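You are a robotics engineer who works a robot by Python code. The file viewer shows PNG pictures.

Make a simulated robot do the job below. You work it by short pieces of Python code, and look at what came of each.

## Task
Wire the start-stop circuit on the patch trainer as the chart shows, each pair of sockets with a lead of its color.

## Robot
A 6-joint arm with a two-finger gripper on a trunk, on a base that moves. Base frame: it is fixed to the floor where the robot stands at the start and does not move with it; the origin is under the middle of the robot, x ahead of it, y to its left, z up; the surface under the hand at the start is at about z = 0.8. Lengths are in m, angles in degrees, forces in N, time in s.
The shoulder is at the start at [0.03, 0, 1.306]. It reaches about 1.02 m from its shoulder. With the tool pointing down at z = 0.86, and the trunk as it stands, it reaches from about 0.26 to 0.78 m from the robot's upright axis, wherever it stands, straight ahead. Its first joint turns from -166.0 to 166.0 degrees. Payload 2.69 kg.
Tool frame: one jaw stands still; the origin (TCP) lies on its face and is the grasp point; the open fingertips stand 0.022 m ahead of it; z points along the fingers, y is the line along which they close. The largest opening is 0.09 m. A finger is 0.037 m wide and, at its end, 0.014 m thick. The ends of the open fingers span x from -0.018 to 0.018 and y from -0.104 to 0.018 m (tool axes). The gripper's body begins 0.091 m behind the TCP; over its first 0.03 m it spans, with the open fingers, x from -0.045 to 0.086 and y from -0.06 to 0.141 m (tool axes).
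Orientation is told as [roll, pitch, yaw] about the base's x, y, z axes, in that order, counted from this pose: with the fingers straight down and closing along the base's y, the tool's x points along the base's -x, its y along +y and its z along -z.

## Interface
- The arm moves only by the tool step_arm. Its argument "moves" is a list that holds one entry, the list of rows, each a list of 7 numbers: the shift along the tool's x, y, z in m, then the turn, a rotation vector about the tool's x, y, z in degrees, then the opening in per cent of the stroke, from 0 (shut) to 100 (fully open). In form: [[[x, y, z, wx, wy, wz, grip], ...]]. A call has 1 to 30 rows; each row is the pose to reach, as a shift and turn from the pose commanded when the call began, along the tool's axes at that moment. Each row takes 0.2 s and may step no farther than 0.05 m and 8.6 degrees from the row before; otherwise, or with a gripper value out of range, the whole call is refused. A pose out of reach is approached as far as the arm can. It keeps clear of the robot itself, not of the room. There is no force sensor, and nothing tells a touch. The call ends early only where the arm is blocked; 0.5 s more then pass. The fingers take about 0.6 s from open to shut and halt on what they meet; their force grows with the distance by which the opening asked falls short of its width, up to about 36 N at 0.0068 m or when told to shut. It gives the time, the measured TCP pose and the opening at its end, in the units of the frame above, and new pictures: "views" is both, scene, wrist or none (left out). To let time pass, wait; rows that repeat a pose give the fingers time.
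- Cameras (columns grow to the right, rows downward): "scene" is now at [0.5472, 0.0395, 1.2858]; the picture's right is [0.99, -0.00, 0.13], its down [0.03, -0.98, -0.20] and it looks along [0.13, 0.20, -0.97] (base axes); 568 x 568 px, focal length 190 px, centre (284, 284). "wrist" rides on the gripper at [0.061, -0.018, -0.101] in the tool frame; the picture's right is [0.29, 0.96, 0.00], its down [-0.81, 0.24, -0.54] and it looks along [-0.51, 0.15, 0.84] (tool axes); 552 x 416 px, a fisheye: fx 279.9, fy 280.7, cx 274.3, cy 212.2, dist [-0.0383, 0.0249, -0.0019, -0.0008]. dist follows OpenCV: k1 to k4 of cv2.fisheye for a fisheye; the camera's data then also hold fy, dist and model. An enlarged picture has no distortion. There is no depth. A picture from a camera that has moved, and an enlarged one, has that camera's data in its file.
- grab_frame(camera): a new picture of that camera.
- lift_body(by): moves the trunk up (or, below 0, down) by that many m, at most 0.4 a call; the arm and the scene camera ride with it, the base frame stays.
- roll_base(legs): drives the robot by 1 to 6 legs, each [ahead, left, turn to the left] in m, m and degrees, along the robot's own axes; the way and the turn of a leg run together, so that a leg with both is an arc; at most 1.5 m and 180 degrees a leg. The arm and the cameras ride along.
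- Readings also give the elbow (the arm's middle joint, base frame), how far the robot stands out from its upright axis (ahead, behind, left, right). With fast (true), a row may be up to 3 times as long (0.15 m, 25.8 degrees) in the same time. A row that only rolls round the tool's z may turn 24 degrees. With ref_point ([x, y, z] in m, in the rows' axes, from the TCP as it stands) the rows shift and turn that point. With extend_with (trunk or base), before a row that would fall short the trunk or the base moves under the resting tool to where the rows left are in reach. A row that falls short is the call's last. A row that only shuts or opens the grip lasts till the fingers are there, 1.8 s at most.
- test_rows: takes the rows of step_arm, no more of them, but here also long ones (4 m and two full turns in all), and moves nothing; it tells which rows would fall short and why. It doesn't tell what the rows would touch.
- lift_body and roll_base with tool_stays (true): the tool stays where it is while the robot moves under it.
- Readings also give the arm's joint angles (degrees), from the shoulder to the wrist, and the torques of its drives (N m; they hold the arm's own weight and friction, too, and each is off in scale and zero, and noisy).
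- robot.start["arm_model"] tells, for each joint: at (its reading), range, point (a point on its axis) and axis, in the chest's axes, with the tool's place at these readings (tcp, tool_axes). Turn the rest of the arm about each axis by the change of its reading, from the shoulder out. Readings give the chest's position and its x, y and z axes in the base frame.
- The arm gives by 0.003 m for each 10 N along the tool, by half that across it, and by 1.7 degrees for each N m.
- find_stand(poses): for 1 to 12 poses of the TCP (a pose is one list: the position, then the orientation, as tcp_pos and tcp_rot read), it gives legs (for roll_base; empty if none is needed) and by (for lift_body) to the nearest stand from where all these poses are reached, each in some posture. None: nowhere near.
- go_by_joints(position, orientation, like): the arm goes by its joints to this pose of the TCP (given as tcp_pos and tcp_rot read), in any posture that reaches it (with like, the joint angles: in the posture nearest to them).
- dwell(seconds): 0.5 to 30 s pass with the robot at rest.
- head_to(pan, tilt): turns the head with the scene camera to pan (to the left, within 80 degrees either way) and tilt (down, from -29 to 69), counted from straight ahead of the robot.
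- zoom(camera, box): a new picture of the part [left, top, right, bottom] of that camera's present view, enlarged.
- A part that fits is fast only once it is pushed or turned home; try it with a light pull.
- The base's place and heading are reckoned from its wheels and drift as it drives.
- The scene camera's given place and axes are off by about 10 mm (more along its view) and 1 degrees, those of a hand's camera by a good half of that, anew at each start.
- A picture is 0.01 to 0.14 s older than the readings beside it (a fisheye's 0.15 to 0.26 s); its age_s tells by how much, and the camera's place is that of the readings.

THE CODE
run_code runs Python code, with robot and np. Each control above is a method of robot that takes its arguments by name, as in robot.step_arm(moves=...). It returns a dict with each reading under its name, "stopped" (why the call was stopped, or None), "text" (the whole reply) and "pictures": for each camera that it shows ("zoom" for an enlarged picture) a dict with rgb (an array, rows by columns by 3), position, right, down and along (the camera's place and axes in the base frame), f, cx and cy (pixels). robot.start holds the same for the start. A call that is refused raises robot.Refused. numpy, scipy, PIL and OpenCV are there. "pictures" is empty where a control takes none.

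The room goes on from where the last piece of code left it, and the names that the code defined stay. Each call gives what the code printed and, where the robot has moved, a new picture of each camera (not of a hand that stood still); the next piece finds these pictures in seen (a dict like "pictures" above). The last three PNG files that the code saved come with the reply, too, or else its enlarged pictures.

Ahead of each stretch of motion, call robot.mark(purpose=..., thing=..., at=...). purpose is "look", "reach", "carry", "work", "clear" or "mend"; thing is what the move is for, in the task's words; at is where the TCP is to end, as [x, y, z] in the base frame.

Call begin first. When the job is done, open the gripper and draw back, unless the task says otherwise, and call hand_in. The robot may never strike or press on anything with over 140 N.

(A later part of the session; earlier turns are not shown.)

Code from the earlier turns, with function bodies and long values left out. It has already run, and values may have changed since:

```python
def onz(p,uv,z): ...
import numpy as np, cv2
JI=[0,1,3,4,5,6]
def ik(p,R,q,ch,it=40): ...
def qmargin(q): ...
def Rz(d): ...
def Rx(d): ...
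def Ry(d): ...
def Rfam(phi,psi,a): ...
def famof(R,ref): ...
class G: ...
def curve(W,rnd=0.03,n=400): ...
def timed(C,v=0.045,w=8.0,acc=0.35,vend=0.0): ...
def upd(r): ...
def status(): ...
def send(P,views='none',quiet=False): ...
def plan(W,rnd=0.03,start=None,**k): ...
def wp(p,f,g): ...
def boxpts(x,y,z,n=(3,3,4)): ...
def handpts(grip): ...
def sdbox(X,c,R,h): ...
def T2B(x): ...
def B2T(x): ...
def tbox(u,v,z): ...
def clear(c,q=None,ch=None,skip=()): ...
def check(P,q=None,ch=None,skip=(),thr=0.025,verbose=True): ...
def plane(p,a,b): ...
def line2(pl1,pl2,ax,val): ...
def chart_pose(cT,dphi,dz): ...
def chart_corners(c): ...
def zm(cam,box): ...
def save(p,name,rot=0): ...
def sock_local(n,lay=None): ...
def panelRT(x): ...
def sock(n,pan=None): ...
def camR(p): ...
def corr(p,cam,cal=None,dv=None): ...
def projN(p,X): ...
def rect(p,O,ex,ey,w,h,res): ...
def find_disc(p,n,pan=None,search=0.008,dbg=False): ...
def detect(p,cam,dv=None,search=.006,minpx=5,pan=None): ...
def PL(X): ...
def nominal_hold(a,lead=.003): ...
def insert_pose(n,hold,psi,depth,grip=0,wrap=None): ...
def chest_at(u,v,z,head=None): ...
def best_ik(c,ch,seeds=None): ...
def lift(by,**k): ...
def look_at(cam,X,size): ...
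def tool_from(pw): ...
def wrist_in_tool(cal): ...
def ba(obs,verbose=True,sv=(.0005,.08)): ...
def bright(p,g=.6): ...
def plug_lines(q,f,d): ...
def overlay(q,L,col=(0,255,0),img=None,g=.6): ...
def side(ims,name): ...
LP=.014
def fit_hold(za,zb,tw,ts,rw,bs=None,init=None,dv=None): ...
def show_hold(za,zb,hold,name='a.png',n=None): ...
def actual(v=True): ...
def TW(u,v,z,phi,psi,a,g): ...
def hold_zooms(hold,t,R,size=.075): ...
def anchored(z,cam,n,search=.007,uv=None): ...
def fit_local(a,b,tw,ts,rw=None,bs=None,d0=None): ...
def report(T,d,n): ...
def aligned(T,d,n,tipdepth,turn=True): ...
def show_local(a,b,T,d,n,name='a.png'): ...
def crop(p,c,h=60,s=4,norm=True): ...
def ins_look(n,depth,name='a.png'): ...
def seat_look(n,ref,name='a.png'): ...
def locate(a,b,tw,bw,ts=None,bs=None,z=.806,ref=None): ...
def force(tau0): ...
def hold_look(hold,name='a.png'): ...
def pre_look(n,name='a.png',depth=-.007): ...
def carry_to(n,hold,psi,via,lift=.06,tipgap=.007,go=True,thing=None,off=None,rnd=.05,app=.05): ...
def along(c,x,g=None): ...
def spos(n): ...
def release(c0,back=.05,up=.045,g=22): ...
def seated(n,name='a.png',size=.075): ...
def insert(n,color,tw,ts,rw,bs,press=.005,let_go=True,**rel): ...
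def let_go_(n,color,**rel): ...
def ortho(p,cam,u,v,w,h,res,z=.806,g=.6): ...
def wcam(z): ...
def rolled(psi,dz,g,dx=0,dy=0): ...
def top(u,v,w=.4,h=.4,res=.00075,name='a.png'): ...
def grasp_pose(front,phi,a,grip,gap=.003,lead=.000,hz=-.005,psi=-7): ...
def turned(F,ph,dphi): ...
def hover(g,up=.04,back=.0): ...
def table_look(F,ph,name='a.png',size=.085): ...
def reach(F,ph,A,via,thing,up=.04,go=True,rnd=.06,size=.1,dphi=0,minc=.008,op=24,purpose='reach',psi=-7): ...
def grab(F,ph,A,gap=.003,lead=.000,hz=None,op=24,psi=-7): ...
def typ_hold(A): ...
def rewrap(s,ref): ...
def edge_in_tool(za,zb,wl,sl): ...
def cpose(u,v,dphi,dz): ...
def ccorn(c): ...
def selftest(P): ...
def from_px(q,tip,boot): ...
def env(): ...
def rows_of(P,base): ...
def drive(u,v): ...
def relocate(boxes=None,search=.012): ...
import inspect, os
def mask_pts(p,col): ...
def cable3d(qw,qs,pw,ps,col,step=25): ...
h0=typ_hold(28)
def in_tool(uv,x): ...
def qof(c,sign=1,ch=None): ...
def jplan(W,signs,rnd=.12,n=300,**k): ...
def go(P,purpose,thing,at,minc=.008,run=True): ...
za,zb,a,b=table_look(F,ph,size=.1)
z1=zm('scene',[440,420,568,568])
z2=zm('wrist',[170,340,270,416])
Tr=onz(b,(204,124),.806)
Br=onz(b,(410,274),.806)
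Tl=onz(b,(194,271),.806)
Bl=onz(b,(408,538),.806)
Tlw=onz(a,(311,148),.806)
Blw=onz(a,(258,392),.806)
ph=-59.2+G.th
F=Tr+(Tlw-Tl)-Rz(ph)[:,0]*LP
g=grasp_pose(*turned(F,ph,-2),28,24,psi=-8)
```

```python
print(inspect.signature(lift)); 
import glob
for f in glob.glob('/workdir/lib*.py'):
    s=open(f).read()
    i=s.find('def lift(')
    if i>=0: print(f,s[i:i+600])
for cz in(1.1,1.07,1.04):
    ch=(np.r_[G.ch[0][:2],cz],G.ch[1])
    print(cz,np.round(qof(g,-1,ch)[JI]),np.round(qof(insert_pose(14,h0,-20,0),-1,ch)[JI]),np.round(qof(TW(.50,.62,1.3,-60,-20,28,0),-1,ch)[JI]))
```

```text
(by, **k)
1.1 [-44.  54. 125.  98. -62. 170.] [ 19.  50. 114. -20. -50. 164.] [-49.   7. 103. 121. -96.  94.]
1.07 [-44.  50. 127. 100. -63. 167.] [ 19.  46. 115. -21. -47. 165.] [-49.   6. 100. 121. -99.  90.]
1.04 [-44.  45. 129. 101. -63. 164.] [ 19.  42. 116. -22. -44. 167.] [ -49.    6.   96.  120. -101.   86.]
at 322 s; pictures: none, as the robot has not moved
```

```python
robot.mark(purpose='reach',thing='yellow lead, plug for socket 14',at=[float(x) for x in g[:3]])
p0=G.p.copy();r=robot.lift_body(by=-.08,tool_stays=True);upd(r);print(G.p-p0);status();G.fr_t=None;actual()
za,zb,a,b=reach(F,ph,28,[],'yellow lead, plug for socket 14',up=.03,dphi=-2,psi=-8)
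```

```text
[-0.0001  0.     -0.0009]
t 323.7 tcp [0.403  0.6788 0.8605] err mm [-0.7  1.8 -2.5] deg [ 0.12 -0.13  0.02] open 0.0212 q [-45.  45. 122. 106. -65. 157.] chest z 1.0702 stop None
true-cmd mm [-1.2  2.6 -1.8] deg [ 0.17 -0.21  0.07]
rows 3 ikerr 0.0000 margin 9 maxdq 4 qend [-44.  45. 128. 101. -63. 163.] min elbow 124 min|j6| 63
  near: mov/table 22@2, fix/table 27@2
rows 1 ikerr 0.0000 margin 5 maxdq 5 qend [-44.  50. 127. 100. -63. 167.] min elbow 127 min|j6| 63
  near: body/table 16@0, head/table 22@0
t 324.6 tcp [0.3766 0.6485 0.8522] err mm [-0.7  0.6 -0.8] deg [ 0.09 -0.1   0.03] open 0.0212 q [-44.  45. 129. 101. -63. 164.] chest z 1.0702 stop None
true-cmd mm [-1.   2.3 -0.2] deg [-0.02 -0.13  0.15]
at 325 s; pictures: scene, wrist, a.png
```

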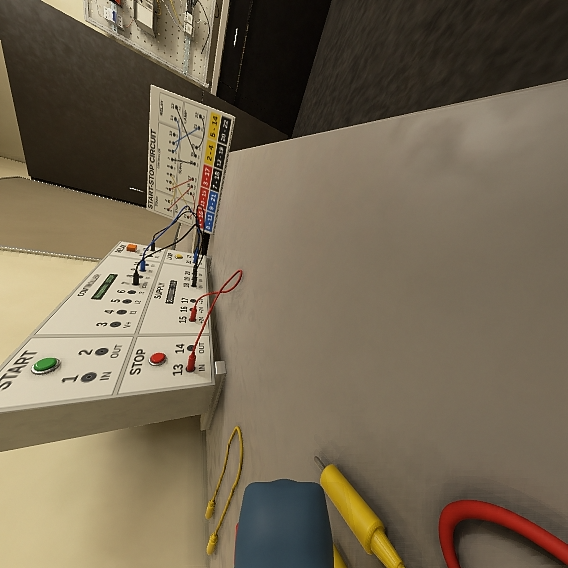

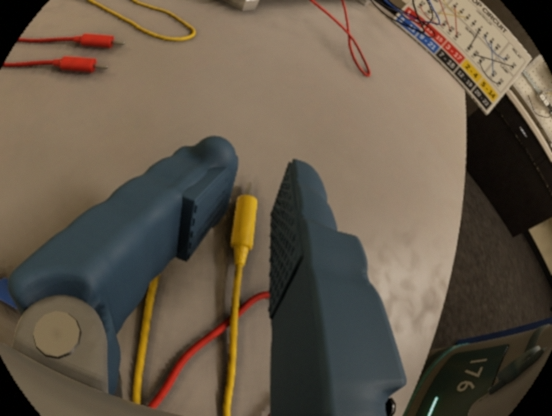

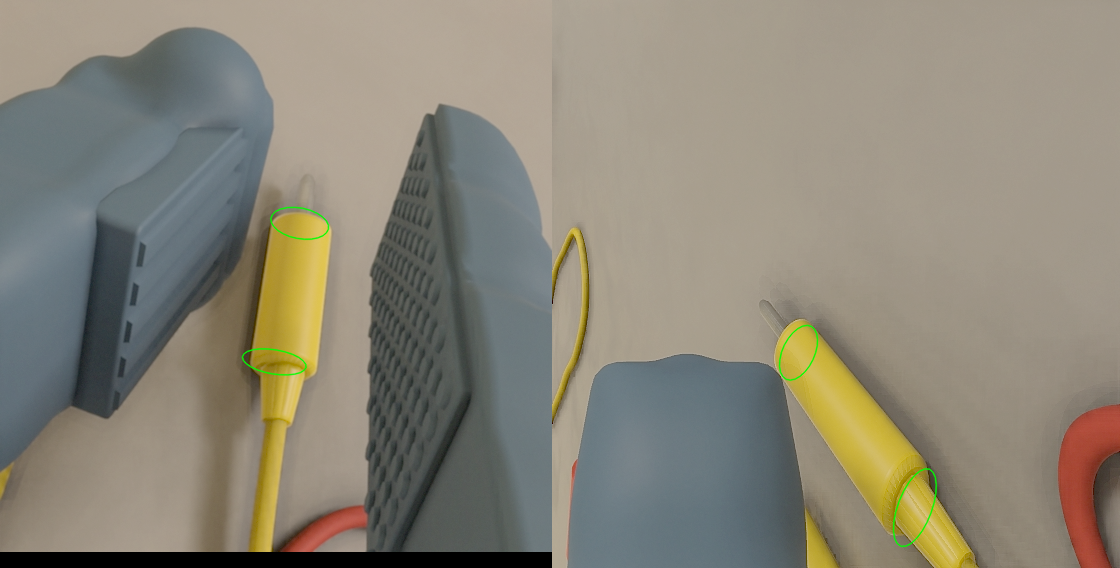

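```python
F,ph=locate(a,b,(307,174),(276,423)); dp=min(0,G.cmd[3]+1-ph);print(ph-G.th,dp)
g=grasp_pose(*turned(F,ph,dp),28,24,psi=-8);qg=qof(g,-1);print(np.round(qg[JI],1));assert qg[6]<170
t,R=grab(*turned(F,ph,dp),28,gap=.0035,lead=.001,psi=-8); 
hold=typ_hold(28); za,zb=hold_look(hold)[:2]
```

```text
wrist: tip [0.5176 0.5307 0.806 ] len 55.0 phi(table) -56.4
-56.371977048817946 -3.8280229511820565
[-44.1  49.5 127.7  98.5 -62.6 167.9]
touch -11.0 N; t 326.5 tcp [0.3785 0.6497 0.8229] err mm [ 1.6  2.3 -0.5] deg [ 0.07 -0.46  0.08] open 0.0103 q [-44.  49. 128.  99. -63. 168.] chest z 1.0715 stop None
true-cmd mm [0.8 3.  0.5] deg [ 0.03 -0.44 -0.11]
force [-5.4  1.7 -8.2] C1 z 0.7980 reading 0.7970
at 327 s; pictures: scene, wrist, a.png
```

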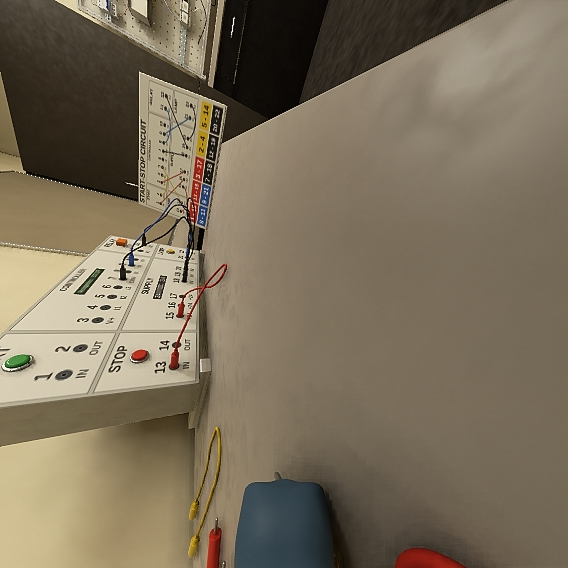

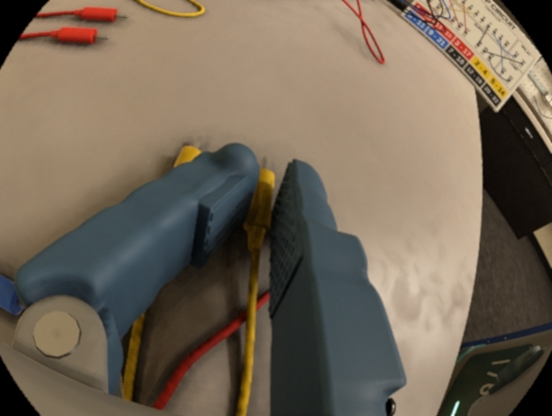

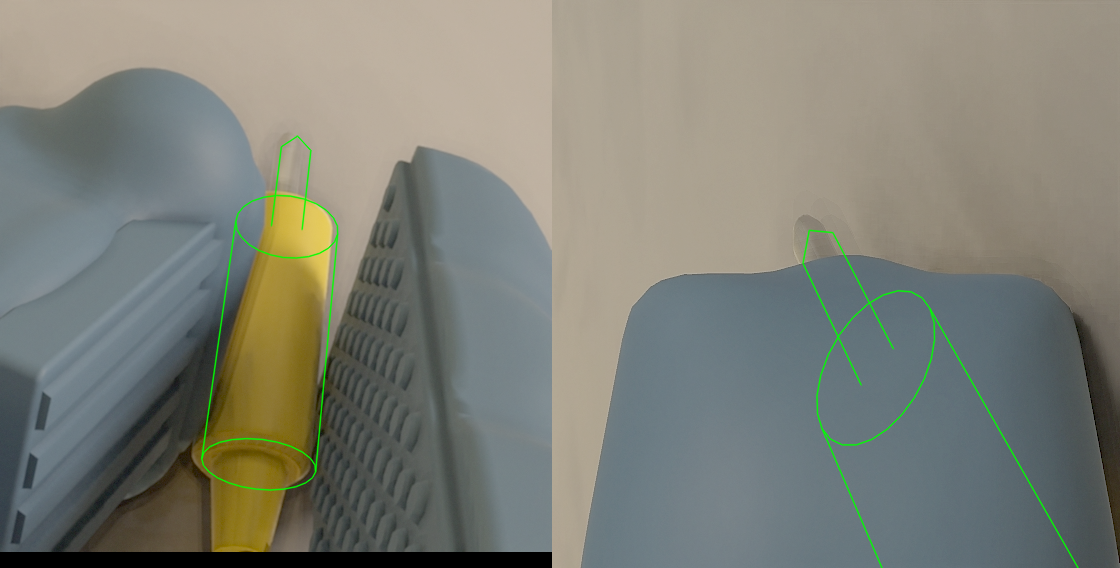

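```python
hold=fit_hold(za,zb,(289,131),(252,217),(252,462),init=hold)
src='''
def carry_j(n,hold,psi,via,signs,lift=.05,tipgap=.0075,run=True,thing=None,off=(0,.001,-.001),app=.05,rnd=.2,**k):
    G.hold=hold;s=insert_pose(n,hold,psi,LP+tipgap);s2=insert_pose(n,hold,psi,LP+tipgap+app);s2[2]+=.01;s[:3]-=off
    c=G.cmd.copy();c[2]+=lift
    P=jplan([c]+via+[s2,s],[np.sign(G.q[5])]+signs+[signs[-1]]*2,rnd=rnd,n=600,**k)
    Q,w,me,mm=check(P,thr=.02,skip=(('fix','table'),('mov','table')));ok=selftest(P)
    if not run:
        print(ok)
        for c,q in zip(P[::2],Q[::2]): print(np.round(B2T(c[:3]),3),np.round(c[3:6]-[G.th,0,0]),np.round(q[JI]))
        return P,Q
    assert ok and me<1e-3 and mm>1.5 and min(v[0] for v in w.values())>.003
    robot.mark(purpose='carry',thing=thing or 'plug for socket %d'%n,at=[float(x) for x in insert_pose(n,hold,psi,0)[:3]])
    send(P);return pre_look(n)
'''
open('/workdir/lib14.py','w').write(src);exec(src)
via=[TW(.49,.60,1.0,-55,-14,26,0),TW(.49,.62,1.15,-48,-20,18,0),TW(.50,.61,1.30,-40,-25,10,0),TW(.50,.51,1.30,-35,-25,10,0),TW(.50,.50,1.25,-35,-25,12,0),TW(.45,.46,1.16,-38,-22,20,0),TW(.57,.29,.97,-2,-15,30,0)]
P,Q=carry_j(14,hold,-15,via,[-1]*6+[1],run=False)
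```

```text
hold f mm [-2.3 -8.6 35.9] alpha 31.4 yaw -4.0 res [ 2.8 -4.   3.7  1.4  0.  -0. ]
rows 33 ikerr 0.0000 margin -1 maxdq 13 qend [ 20.  43. 117. 155.  43.  -8.] min elbow 117 min|j6| 2
  near: mov/p13 12@32, mov/STOP 18@32, fix/STOP 20@32
would fall short: row 16 (row 16: joint 3 at its end (1 is at the shoulder); short by 0.012 m and 1.0 degrees; another posture of the arm reaches the last pose; with extend_with the robot looks for a place from which the rows are in reach)
False
[0.491 0.563 0.837] [-60.  -8.  28.] [-44.  47. 128.  99. -63. 166.]
[0.495 0.576 0.912] [-58. -10.  27.] [-46.  37. 130. 104. -66. 154.]
[0.494 0.599 0.998] [-55. -14.  25.] [-49.  26. 129. 109. -71. 139.]
[0.496 0.615 1.085] [-50. -17.  21.] [-52.  16. 128. 108. -77. 125.]
[0.497 0.621 1.174] [-46. -21.  17.] [-53.   7. 126. 104. -82. 112.]
[0.503 0.613 1.262] [-41. -23.  13.] [-53.  -2. 124.  98. -82.  98.]
[0.505 0.545 1.301] [-37. -25.  10.] [-43. -12. 129.  90. -70.  91.]
[0.492 0.494 1.239] [-35. -24.  13.] [-34. -14. 139.  85. -62.  99.]
[0.461 0.464 1.161] [-36. -24.  22.] [-31. -12. 147.  87. -58. 105.]
[0.454 0.451 1.091] [-28. -27.  38.] [-24.  -8. 147.  94. -46.  95.]
[0.458 0.451 1.03 ] [-15. -25.  55.] [-16.  -3. 145. 102. -32.  79.]
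[0.474 0.454 0.977] [ -4. -15.  63.] [ -7.   4. 143. 113. -14.  58.]
[0.52  0.433 0.95 ] [ 3. -5. 56.] [  6.  12. 140. 127.  10.  32.]
[0.56  0.364 0.957] [ 3. -7. 41.] [ 17.  20. 138. 139.  30.  10.]
[0.584 0.282 0.953] [ -2. -15.  30.] [ 24.  28. 133. 149.  44.  -6.]
[0.635 0.249 0.896] [ -4. -15.  30.] [ 23.  40. 123. 153.  45.  -8.]
[0.669 0.248 0.886] [ -4. -15.  30.] [ 20.  43. 117. 155.  43.  -8.]
at 327 s; pictures: scene, wrist
```

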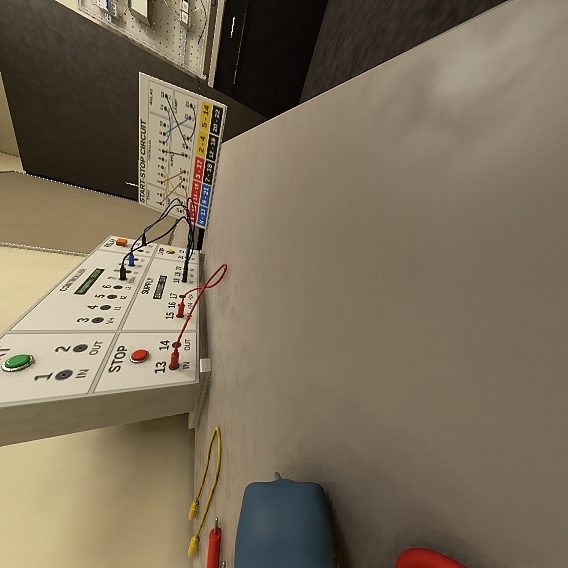

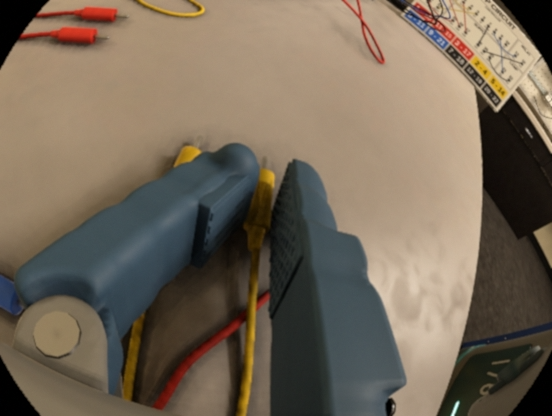

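```python
via=[TW(.49,.60,1.0,-55,-14,26,0),TW(.49,.62,1.15,-48,-20,20,0),TW(.50,.61,1.305,-42,-25,16,0),TW(.505,.51,1.305,-42,-25,18,0),TW(.505,.50,1.25,-42,-25,22,0),TW(.46,.46,1.15,-42,-22,40,0),TW(.57,.29,.97,-2,-15,30,0)]
P,Q=carry_j(14,hold,-15,via,[-1]*6+[1],run=False,v=.036)
```

```text
rows 36 ikerr 0.0000 margin 6 maxdq 13 qend [ 20.  43. 117. 155.  43.  -8.] min elbow 117 min|j6| 2
  near: mov/p13 12@35, mov/STOP 18@35, fix/STOP 20@35
would fall short: row 23, 24, 25, 26, 27, 28 (row 23: the arm can't take that pose from this posture; short by 0.041 m and 10.0 degrees; another posture of the arm reaches the last pose; with extend_with the robot looks for a place from which the rows are in reach)
False
[0.491 0.562 0.834] [-60.  -8.  28.] [-44.  48. 128.  99. -63. 166.]
[0.495 0.571 0.896] [-59.  -9.  27.] [-45.  39. 130. 103. -65. 157.]
[0.495 0.591 0.964] [-56. -12.  26.] [-48.  30. 129. 107. -69. 145.]
[0.495 0.607 1.034] [-53. -15.  24.] [-50.  22. 129. 109. -74. 133.]
[0.496 0.617 1.105] [-49. -18.  22.] [-52.  14. 127. 109. -78. 121.]
[0.497 0.621 1.176] [-46. -21.  20.] [-53.   7. 125. 107. -82. 109.]
[0.502 0.618 1.247] [-44. -23.  18.] [-53.   1. 121. 105. -83.  97.]
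[0.505 0.581 1.303] [-42. -25.  17.] [-48.  -6. 119. 103. -80.  86.]
[0.506 0.515 1.287] [-42. -25.  19.] [-38. -10. 124. 101. -71.  84.]
[0.494 0.487 1.223] [-42. -25.  27.] [-33.  -9. 129. 106. -66.  87.]
[0.472 0.465 1.159] [-40. -23.  39.] [-28.  -8. 133. 113. -59.  85.]
[0.483 0.457 1.09 ] [-29. -22.  52.] [-20.  -4. 135. 120. -44.  73.]
[0.51  0.45  1.026] [-14. -15.  60.] [-10.   3. 135. 126. -24.  55.]
[0.546 0.423 0.978] [-3. -7. 56.] [  3.  11. 135. 134.   2.  33.]
[0.571 0.36  0.965] [ 1. -8. 42.] [ 15.  19. 136. 142.  26.  10.]
[0.579 0.29  0.961] [ -2. -14.  31.] [ 23.  26. 135. 148.  43.  -5.]
[0.615 0.256 0.911] [ -4. -15.  30.] [ 24.  37. 127. 152.  46.  -8.]
[0.661 0.247 0.888] [ -4. -15.  30.] [ 21.  42. 119. 155.  43.  -8.]
at 327 s; pictures: scene, wrist
```

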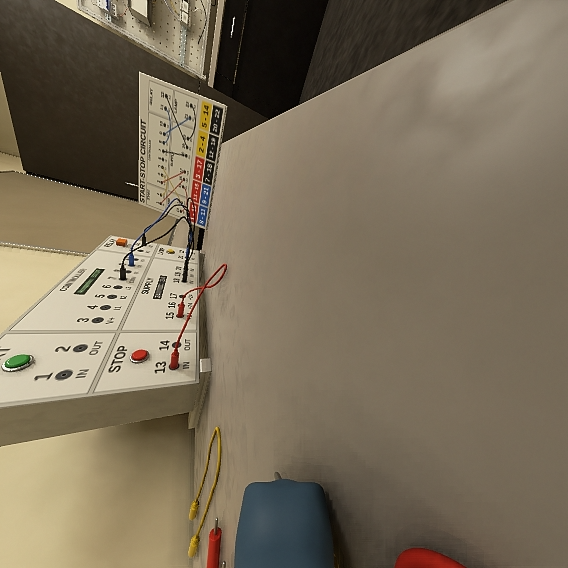

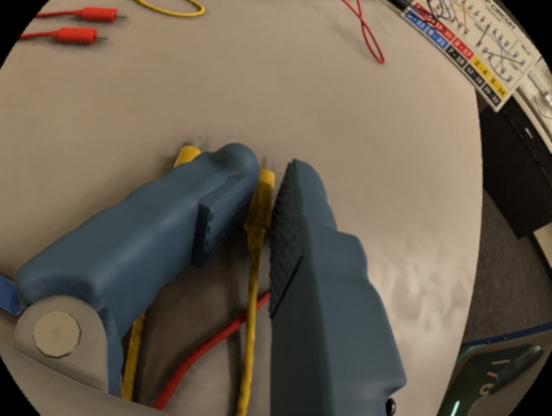

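```python
via=via[:6]+[TW(.56,.30,.98,-8,-24,28,0)]
P,Q=carry_j(14,hold,-22,via,[-1]*7,run=False,v=.036)
```

```text
rows 36 ikerr 0.0000 margin 6 maxdq 17 qend [ 19.  44. 119. -17. -45. 161.] min elbow 119 min|j6| 45
  near: mov/p13 6@35, fix/STOP 18@35, mov/STOP 18@35
True
[0.491 0.562 0.834] [-60.  -8.  28.] [-44.  48. 128.  99. -63. 166.]
[0.494 0.571 0.896] [-59.  -9.  27.] [-45.  39. 130. 103. -65. 157.]
[0.495 0.591 0.964] [-56. -12.  26.] [-48.  30. 129. 107. -69. 145.]
[0.495 0.607 1.034] [-53. -15.  25.] [-50.  22. 129. 109. -74. 133.]
[0.496 0.617 1.104] [-49. -18.  22.] [-52.  14. 127. 109. -78. 121.]
[0.497 0.621 1.175] [-46. -21.  20.] [-53.   7. 125. 107. -82. 109.]
[0.502 0.618 1.246] [-44. -23.  18.] [-53.   1. 121. 105. -83.  97.]
[0.505 0.582 1.303] [-42. -25.  17.] [-48.  -6. 119. 103. -80.  86.]
[0.506 0.516 1.289] [-42. -25.  19.] [-38. -10. 124. 101. -72.  84.]
[0.495 0.487 1.225] [-42. -25.  27.] [-33.  -9. 129. 105. -66.  87.]
[0.473 0.457 1.165] [-43. -23.  36.] [-28.  -8. 133. 111. -60.  88.]
[0.502 0.396 1.161] [-46. -26.  26.] [-19.  -3. 136.  92. -57.  99.]
[0.547 0.342 1.153] [-44. -29.  15.] [ -8.   4. 137.  63. -55. 115.]
[0.578 0.308 1.101] [-31. -32.  14.] [  3.  12. 139.  30. -52. 133.]
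[0.576 0.298 1.031] [-17. -29.  22.] [ 13.  19. 140.   5. -50. 148.]
[0.577 0.288 0.963] [ -7. -24.  28.] [ 19.  27. 138. -13. -49. 158.]
[0.615 0.259 0.91 ] [ -5. -22.  30.] [ 21.  37. 128. -18. -49. 160.]
[0.661 0.25  0.888] [ -4. -22.  30.] [ 19.  43. 120. -18. -46. 161.]
at 327 s; pictures: scene, wrist
```

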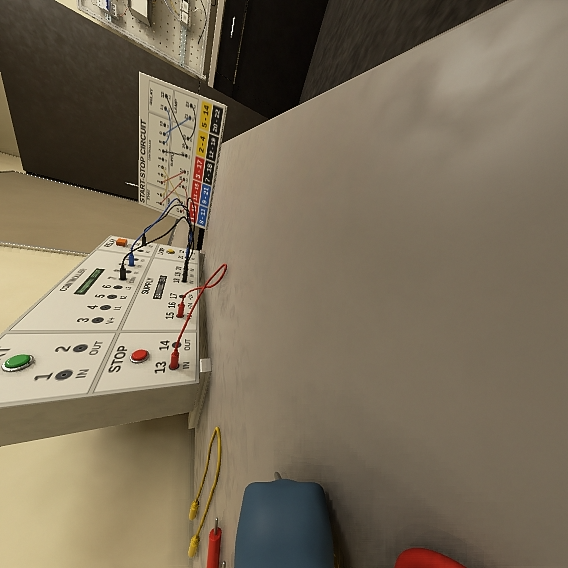

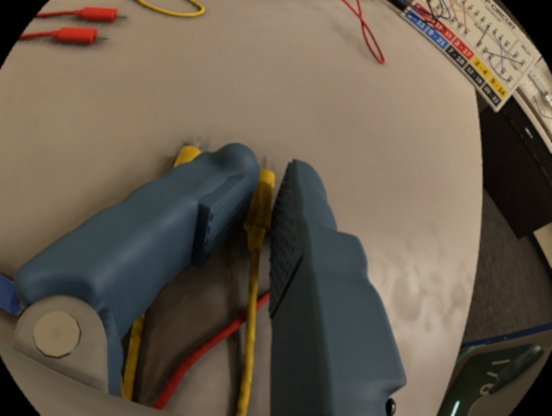

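```python
via=via[:6]+[TW(.505,.40,1.03,-36,-24,36,0),TW(.57,.29,.95,-8,-24,28,0)]
P,Q=carry_j(14,hold,-22,via,[-1]*8,run=False,v=.036)
print(Q[:,3].max())
if Q[:,3].max()<144 and selftest(P): za,zb,a,b=carry_j(14,hold,-22,via,[-1]*8,v=.036,thing='yellow lead, plug for socket 14')
```

```text
rows 35 ikerr 0.0000 margin 5 maxdq 20 qend [ 19.  44. 119. -17. -45. 161.] min elbow 119 min|j6| 45
  near: mov/p13 6@34, fix/STOP 18@34, mov/STOP 18@34
True
[0.491 0.562 0.834] [-60.  -8.  28.] [-44.  48. 128.  99. -63. 166.]
[0.494 0.57  0.896] [-59.  -9.  27.] [-45.  39. 130. 103. -65. 157.]
[0.495 0.591 0.964] [-56. -12.  26.] [-48.  30. 129. 107. -69. 145.]
[0.495 0.607 1.034] [-53. -15.  25.] [-50.  22. 129. 109. -74. 133.]
[0.496 0.617 1.104] [-50. -18.  22.] [-52.  14. 127. 109. -78. 121.]
[0.497 0.621 1.175] [-46. -21.  20.] [-53.   7. 125. 107. -82. 109.]
[0.502 0.618 1.246] [-44. -23.  18.] [-53.   1. 121. 105. -83.  97.]
[0.504 0.584 1.303] [-42. -25.  17.] [-49.  -6. 119. 103. -81.  86.]
[0.506 0.516 1.291] [-42. -25.  19.] [-39. -10. 124. 101. -72.  84.]
[0.496 0.488 1.227] [-42. -25.  27.] [-34.  -9. 129. 105. -66.  87.]
[0.472 0.463 1.164] [-42. -23.  36.] [-28.  -8. 133. 112. -60.  87.]
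[0.49  0.426 1.108] [-42. -24.  35.] [-22.  -1. 138.  99. -53. 100.]
[0.507 0.4   1.044] [-37. -24.  35.] [-15.   7. 142.  79. -47. 115.]
[0.545 0.345 1.026] [-31. -28.  29.] [ -4.  15. 141.  50. -48. 129.]
[0.574 0.3   0.987] [-18. -28.  26.] [ 10.  24. 140.  11. -51. 146.]
[0.591 0.275 0.93 ] [ -7. -23.  29.] [ 20.  33. 134. -15. -51. 158.]
[0.641 0.251 0.892] [ -4. -22.  30.] [ 20.  41. 123. -19. -48. 161.]
[0.669 0.25  0.886] [ -4. -22.  30.] [ 19.  44. 119. -17. -45. 161.]
142.02864378385195
rows 35 ikerr 0.0000 margin 5 maxdq 20 qend [ 19.  44. 119. -17. -45. 161.] min elbow 119 min|j6| 45
  near: mov/p13 6@34, fix/STOP 18@34, mov/STOP 18@34
t 335.3 tcp [0.6104 0.3758 0.8835] err mm [-0.2  1.2 -2.3] deg [ 0.08 -0.07 -0.01] open 0.0103 q [ 18.  43. 120. -17. -46. 161.] chest z 1.0716 stop None
wrist disc off mm [-1.1  1.5] inl 69; scene disc off mm [1.  0.5] inl 72;
at 335 s; pictures: scene, wrist, a.png, b.png
```

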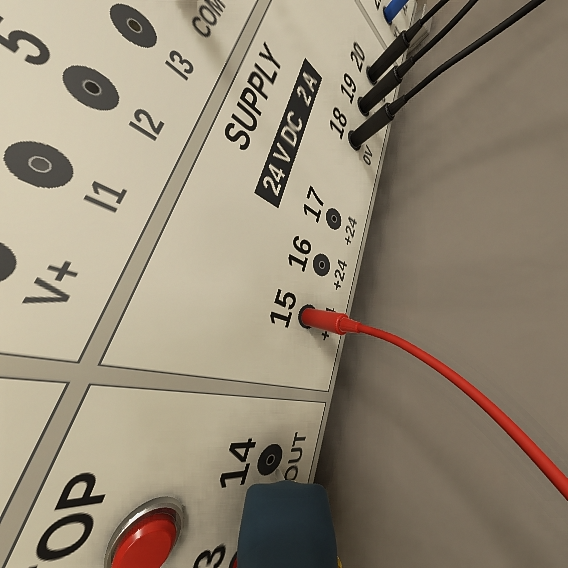

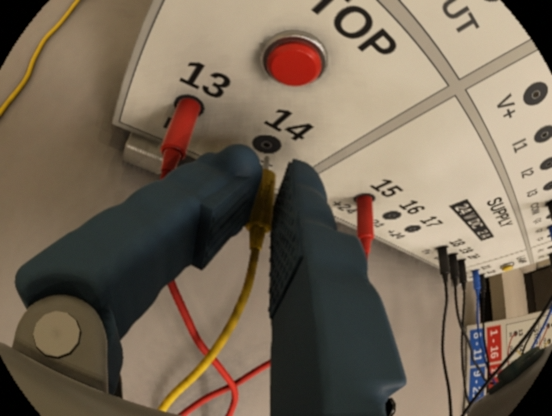

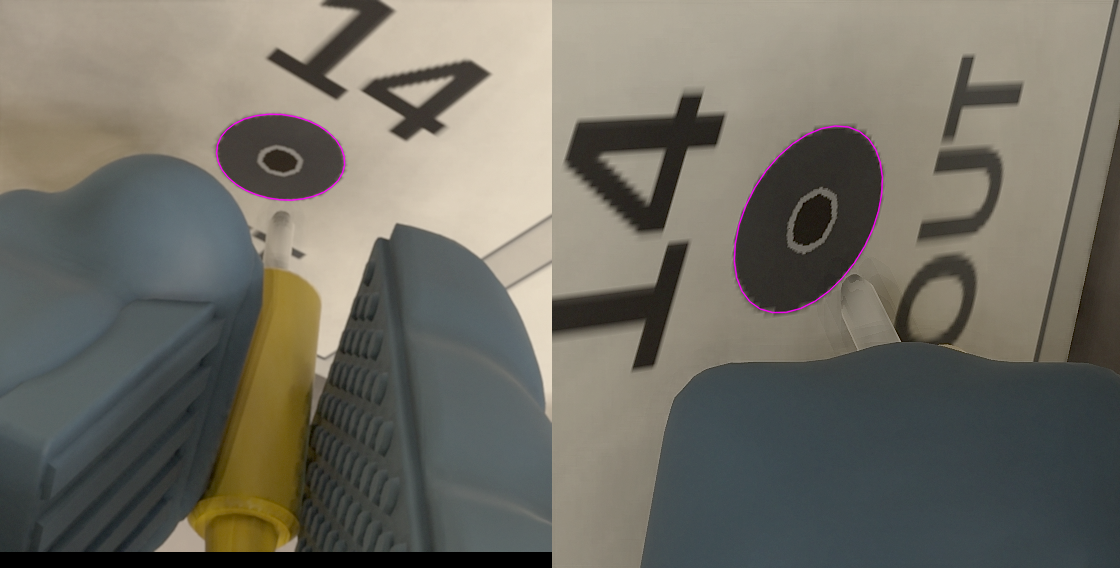

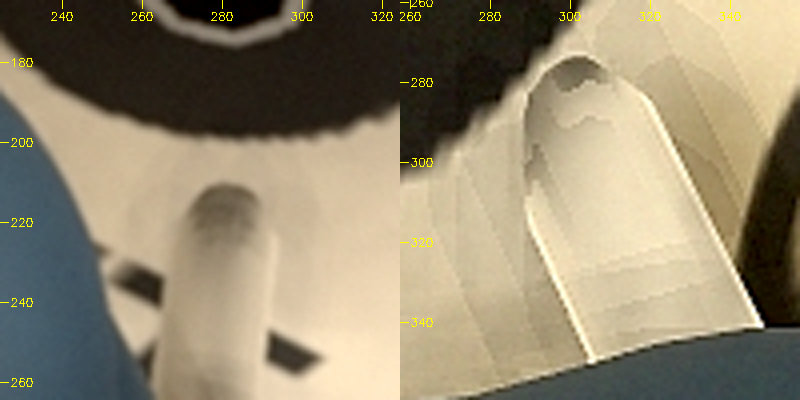

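```python
ok=insert(14,'yellow',(281,212),(300,276),(244,524),(324,340),up=.025,back=.06,g=21); print(ok)
```

```text
res [ 0.7  0.7 -2.5  1.9 -0.7 -0.9  0.  -2.   3.1]
tip: depth -8.8 left -0.8 up 0.6 mm; axis left -2.7 up -3.6 deg
fed: depth 7.9 force [ 5.2 -0.2  0.1] 0.0103
pressed: depth 15.8 force [16.8 -3.2 -0.9] 0.01
pulled: depth 15.4 force [-1.4  1.1  2.2]
pulled: depth 15.3 force [-3.9  1.4  2.4]
t 341.9 tcp [0.5702 0.3748 0.9065] err mm [-0.4  2.6 -1.2] deg [0.16 0.18 0.27] open 0.019 q [ 22.  39. 126. -23. -52. 162.] chest z 1.0705 stop None
wrist disc off mm [-1.8  2.3] inl 29; scene disc off mm [0.9 0.5] inl 37; 
True
at 342 s; pictures: scene, wrist, a.png
```

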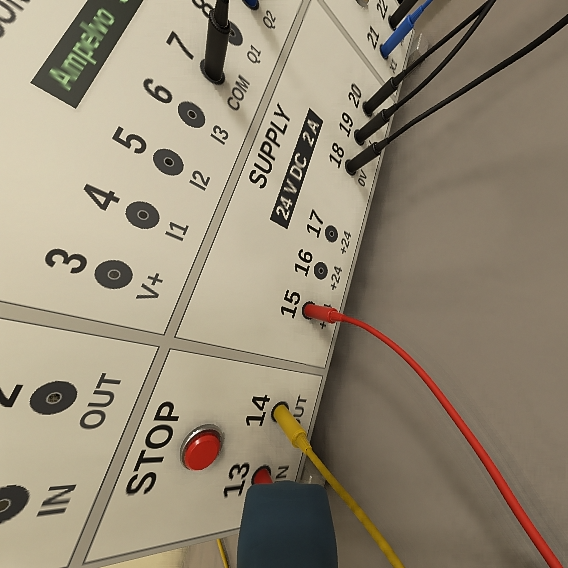

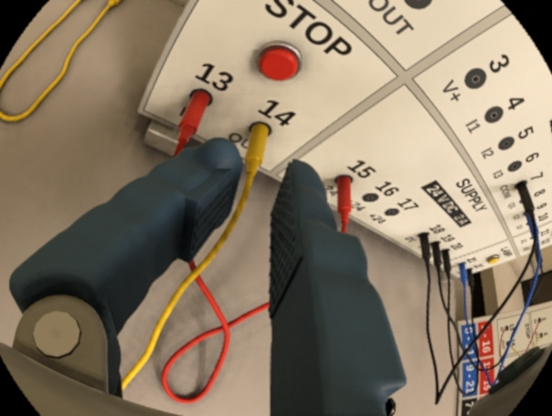

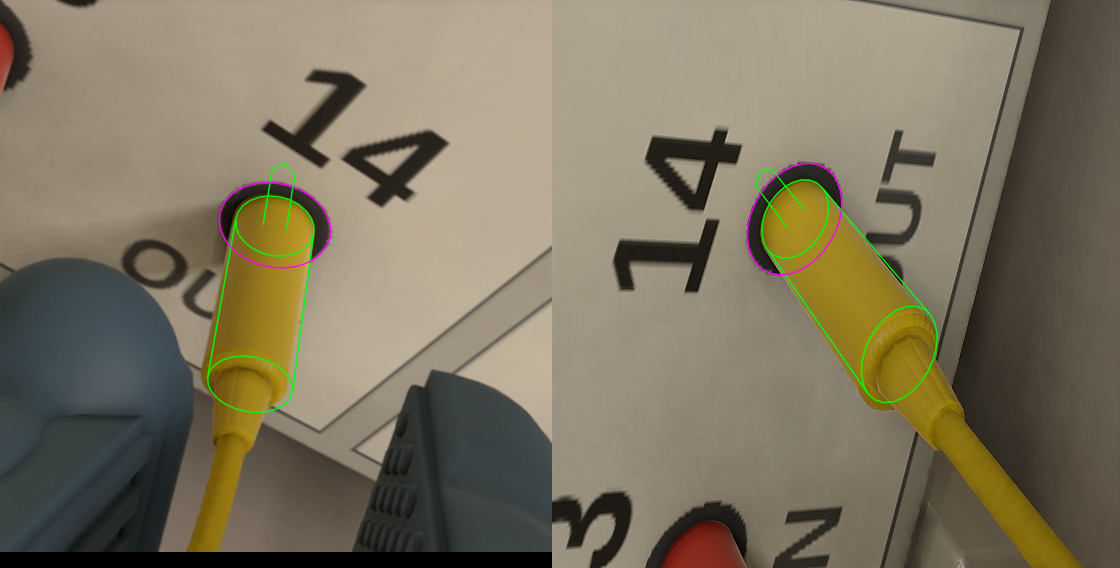

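```python
P=jplan([TW(.60,.27,1.03,-4,-22,30,24),TW(.50,.66,.99,70,-7,42,24)],[-1,1])
Q=go(P,'reach','',P[-1],run=False)
for c in P[::2]: print(np.round(B2T(c[:3]),3),np.round(c[3:6]-[G.th,0,0]))
```

```text
rows 18 ikerr 0.0000 margin 5 maxdq 11 qend [ -5.  14. 136.  82.  45.  31.] min elbow 126 min|j6| 2
  near: mov/p13 27@0, mov/p14 29@0
True
[[ 22.  37. 126. -23. -50. 163.]
 [ 21.  24. 129. -25. -38. 167.]
 [ 17.  18. 132. -10. -22. 149.]
 [ 13.  17. 133.   8.  -9. 126.]
 [  8.  17. 133.  25.   4. 104.]
 [  5.  16. 134.  41.  16.  83.]
 [  1.  15. 135.  56.  27.  64.]
 [ -3.  15. 136.  70.  37.  46.]
 [ -5.  14. 136.  80.  44.  33.]]
[0.629 0.256 0.921] [ -3. -22.  27.]
[0.612 0.265 0.996] [ -3. -22.  30.]
[0.578 0.279 0.995] [  2. -29.  45.]
[0.549 0.318 0.958] [ 15. -28.  62.]
[0.522 0.381 0.931] [ 29. -19.  71.]
[0.503 0.458 0.923] [41. -9. 72.]
[0.495 0.536 0.932] [53. -3. 64.]
[0.495 0.607 0.958] [63. -3. 53.]
[0.499 0.653 0.985] [69. -6. 44.]
at 342 s; pictures: scene, wrist
```

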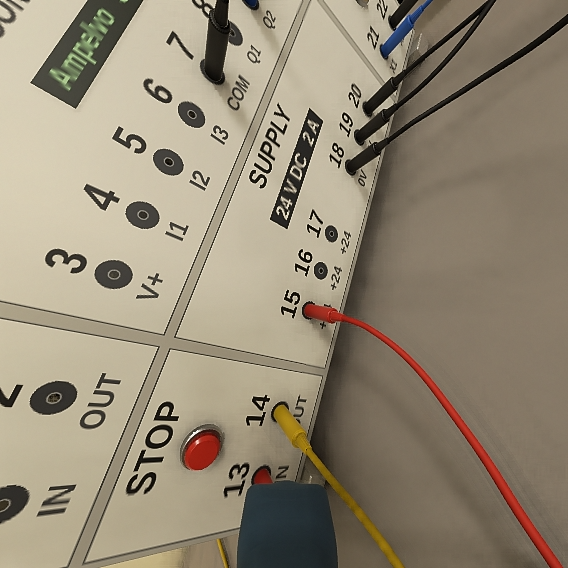

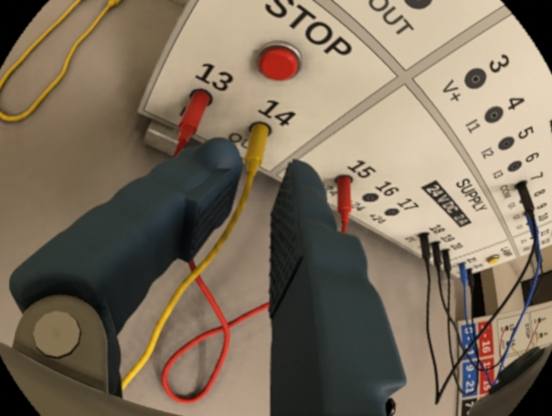

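```python
P=jplan([TW(.60,.27,1.03,-4,-22,30,24),TW(.50,.65,.99,70,-7,46,24)],[-1,1])
go(P,'reach','red lead, plug for socket 16',T2B([.485,.77,.824]))
top(.62,.62,w=.62,h=.64,res=.001,name='b.png')
```

```text
rows 18 ikerr 0.0000 margin 5 maxdq 11 qend [ -6.  13. 136.  76.  42.  37.] min elbow 126 min|j6| 2
  near: mov/p13 27@0, mov/p14 28@0
t 347.0 tcp [0.3698 0.7367 0.9904] err mm [0.1 0.9 0.4] deg [ 0.01 -0.01 -0.06] open 0.0213 q [ -6.  12. 136.  77.  42.  36.] chest z 1.0709 stop None
true-cmd mm [ 1.  -0.1  0.1] deg [ 0.17 -0.21  0.  ]
at 347 s; pictures: scene, wrist, b.png
```

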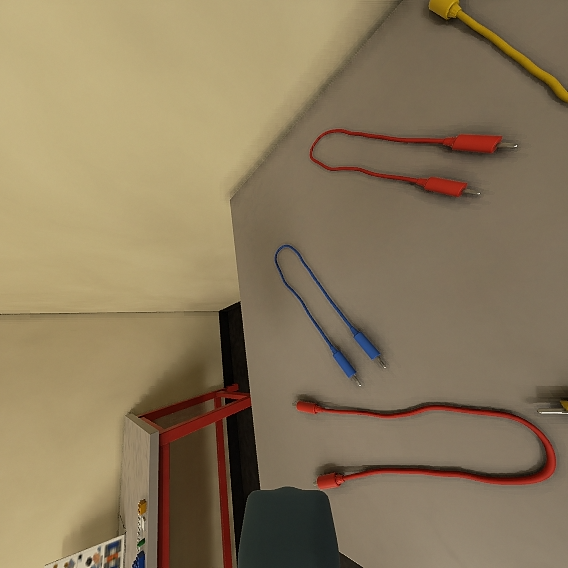

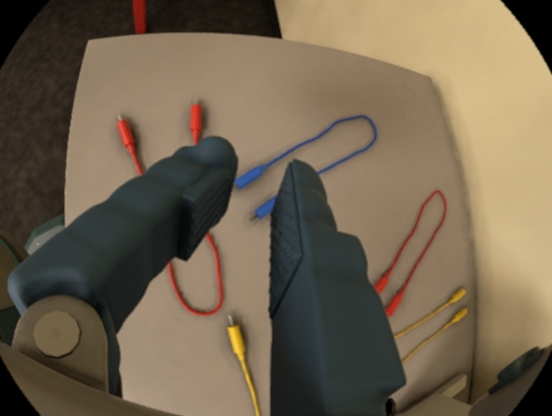

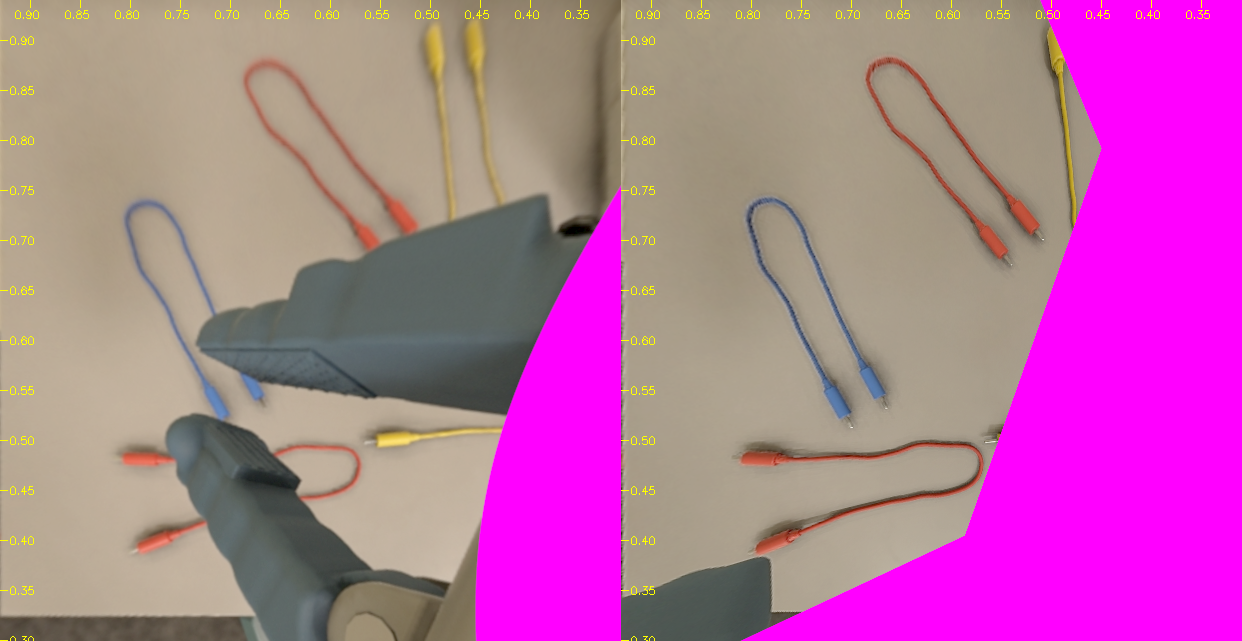

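```python
z=look_at('wrist',T2B([.483,.795,.806]),.12);q=corr(z,'wrist');side([bright(z)],'c.png')
ph=88+G.th;F=T2B([.483,.818,.806])-Rz(ph)[:,0]*LP
za,zb,a,b=reach(F,ph,28,[TW(.495,.74,.93,84,-7,34,24)],'red lead, plug for socket 16')
```

```text
rows 7 ikerr 0.0000 margin 12 maxdq 9 qend [-15.  44. 128.  95.  61.   2.] min elbow 128 min|j6| 43
  near: 
rows 1 ikerr 0.0000 margin 21 maxdq 6 qend [-15.  50. 126.  97.  62.  -3.] min elbow 126 min|j6| 62
  near: body/table 17@0, head/table 20@0
t 348.8 tcp [0.3324 0.861  0.8614] err mm [-2.5  3.6 -1.6] deg [0.06 0.1  0.29] open 0.0213 q [-16.  43. 129.  95.  61.   1.] chest z 1.0712 stop None
true-cmd mm [-2.5  1.8 -1.4] deg [0.16 0.08 0.36]
at 349 s; pictures: scene, wrist, c.png, a.png
```

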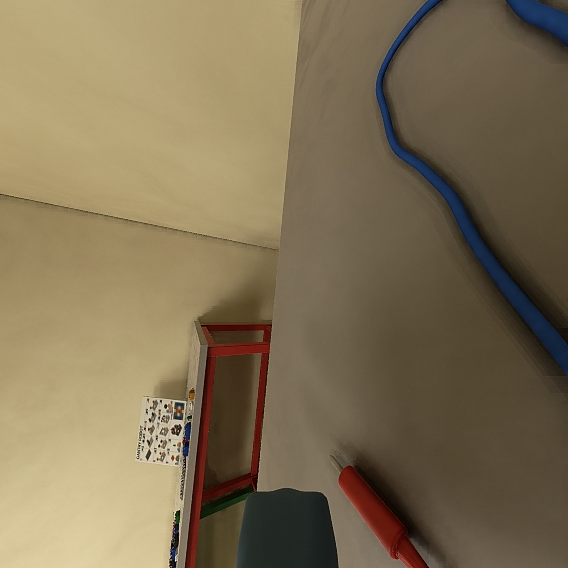

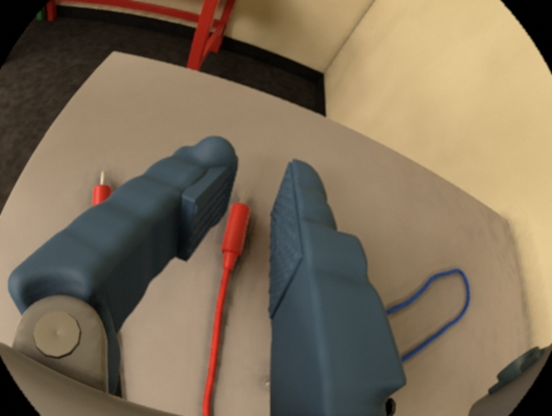

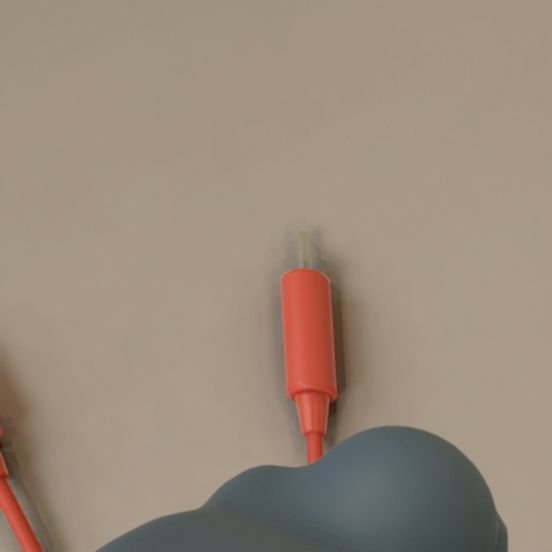

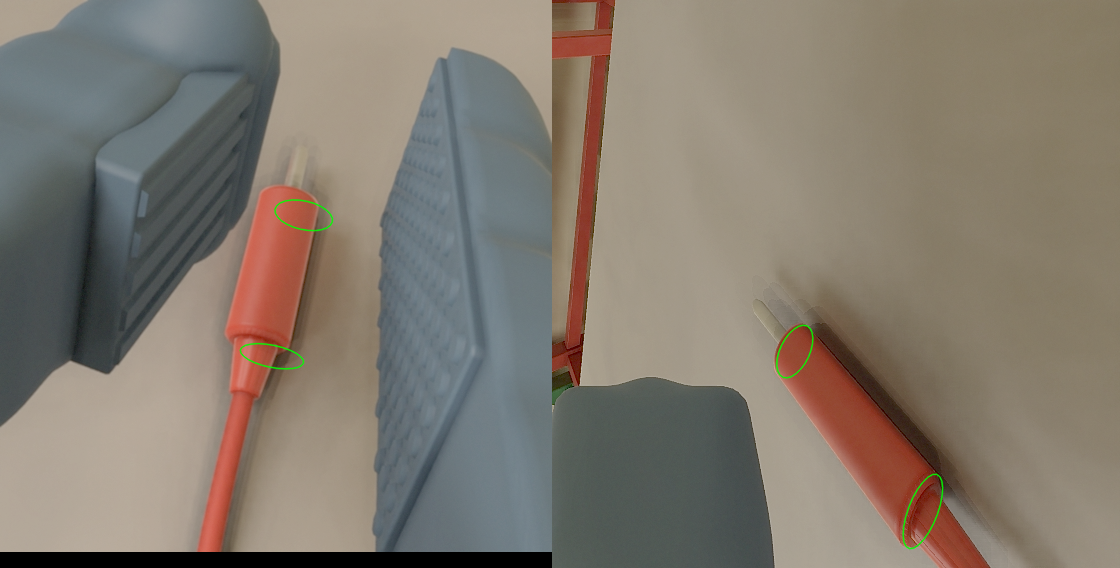

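```python
F,ph=locate(a,b,(302,147),(244,394))
t,R=grab(F,ph,28,lead=.0007); 
hold=typ_hold(28); za,zb=hold_look(hold)[:2]
```

```text
wrist: tip [0.4796 0.82   0.806 ] len 55.2 phi(table) 88.1
touch -5.3 N; t 350.9 tcp [0.3307 0.858  0.8235] err mm [-1.4  2.  -0.5] deg [0.41 0.3  0.46] open 0.0102 q [-15.  49. 127.  97.  62.  -4.] chest z 1.0719 stop None
true-cmd mm [-2.1  1.6  0.4] deg [0.4  0.3  0.36]
force [ 3.  -0.4 -6.9] C1 z 0.7985 reading 0.7975
at 351 s; pictures: scene, wrist, a.png
```

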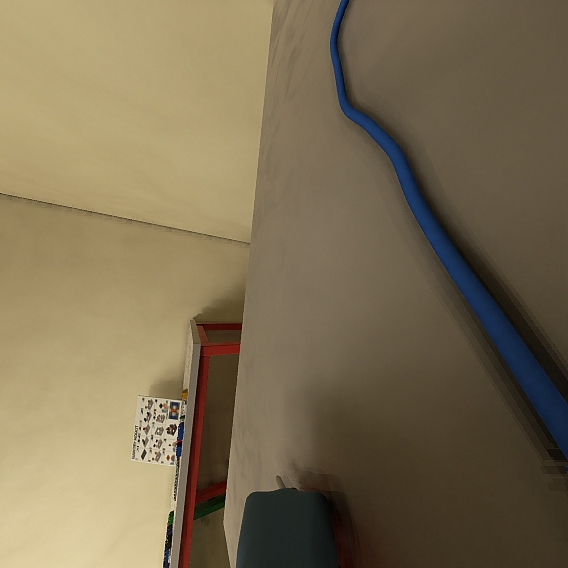

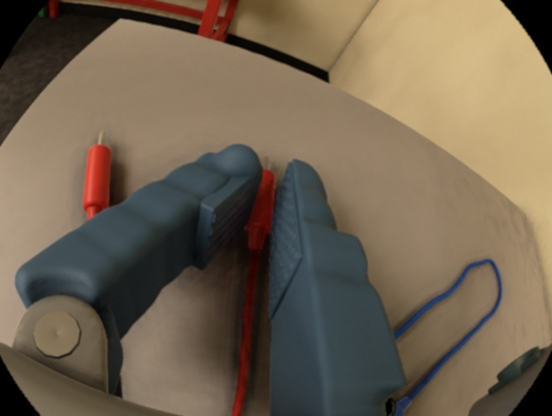

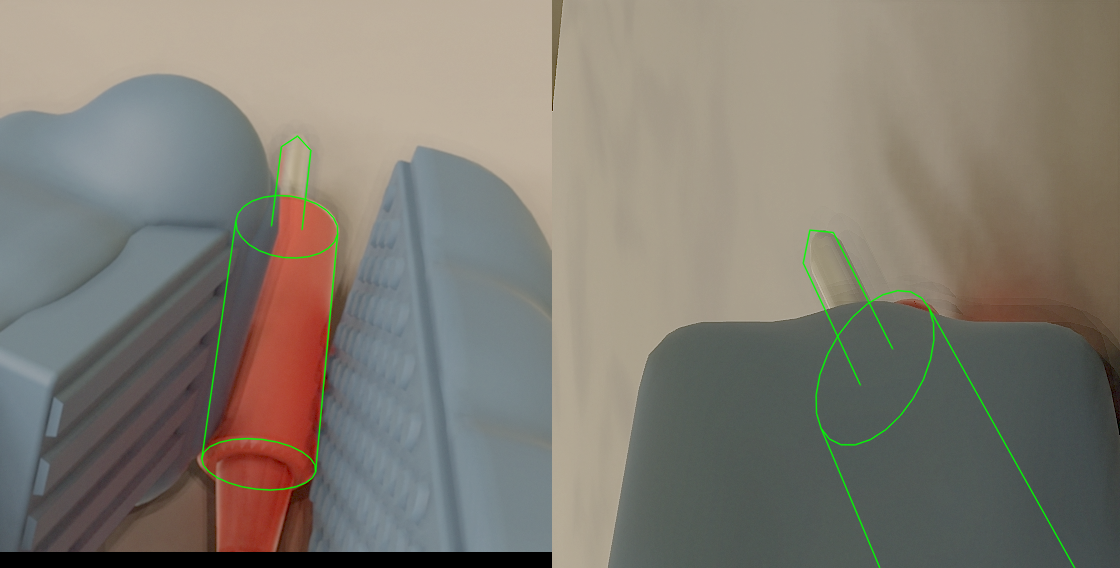

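```python
via=[TW(.47,.76,1.04,86,-7,32,0),TW(.455,.55,1.08,80,-7,38,0),TW(.46,.33,1.05,45,-12,36,0),TW(.56,.17,.945,2,-20,28,0)]
P,Q=carry_to(16,hold,-20,via,go=False);print(np.round(Q[::3][:,JI]))
if Q[:,3].max()<144: za,zb,a,b=carry_to(16,hold,-20,via,thing='red lead, plug for socket 16',off=np.array([.0005,.0018,-.001]))
```

```text
rows 25 ikerr 0.0000 margin 13 maxdq 13 qend [ 32.  51. 103. 139.  43.  -3.] min elbow 103 min|j6| 43
  near: mov/p15 9@24
[[-15.  47. 127.  97.  61.  -2.]
 [-15.  28. 133.  88.  59.  15.]
 [ -5.  11. 134.  72.  61.  33.]
 [ 14.   8. 131.  58.  69.  36.]
 [ 32.  10. 129.  60.  67.  32.]
 [ 43.  17. 127.  73.  60.  26.]
 [ 42.  28. 126. 105.  51.   9.]
 [ 36.  43. 114. 133.  47.  -4.]
 [ 32.  51. 103. 139.  43.  -3.]]
rows 25 ikerr 0.0000 margin 13 maxdq 13 qend [ 32.  51. 103. 138.  43.  -3.] min elbow 103 min|j6| 43
  near: mov/p15 9@24
t 357.1 tcp [0.636  0.2471 0.8797] err mm [ 0.7  2.5 -2.9] deg [ 0.32 -0.06  0.02] open 0.0102 q [ 32.  50. 104. 139.  44.  -4.] chest z 1.0719 stop None
wrist disc off mm [-0.4  1.8] inl 60; scene disc off mm [0.8 0.5] inl 68;
at 357 s; pictures: scene, wrist, a.png, b.png
```

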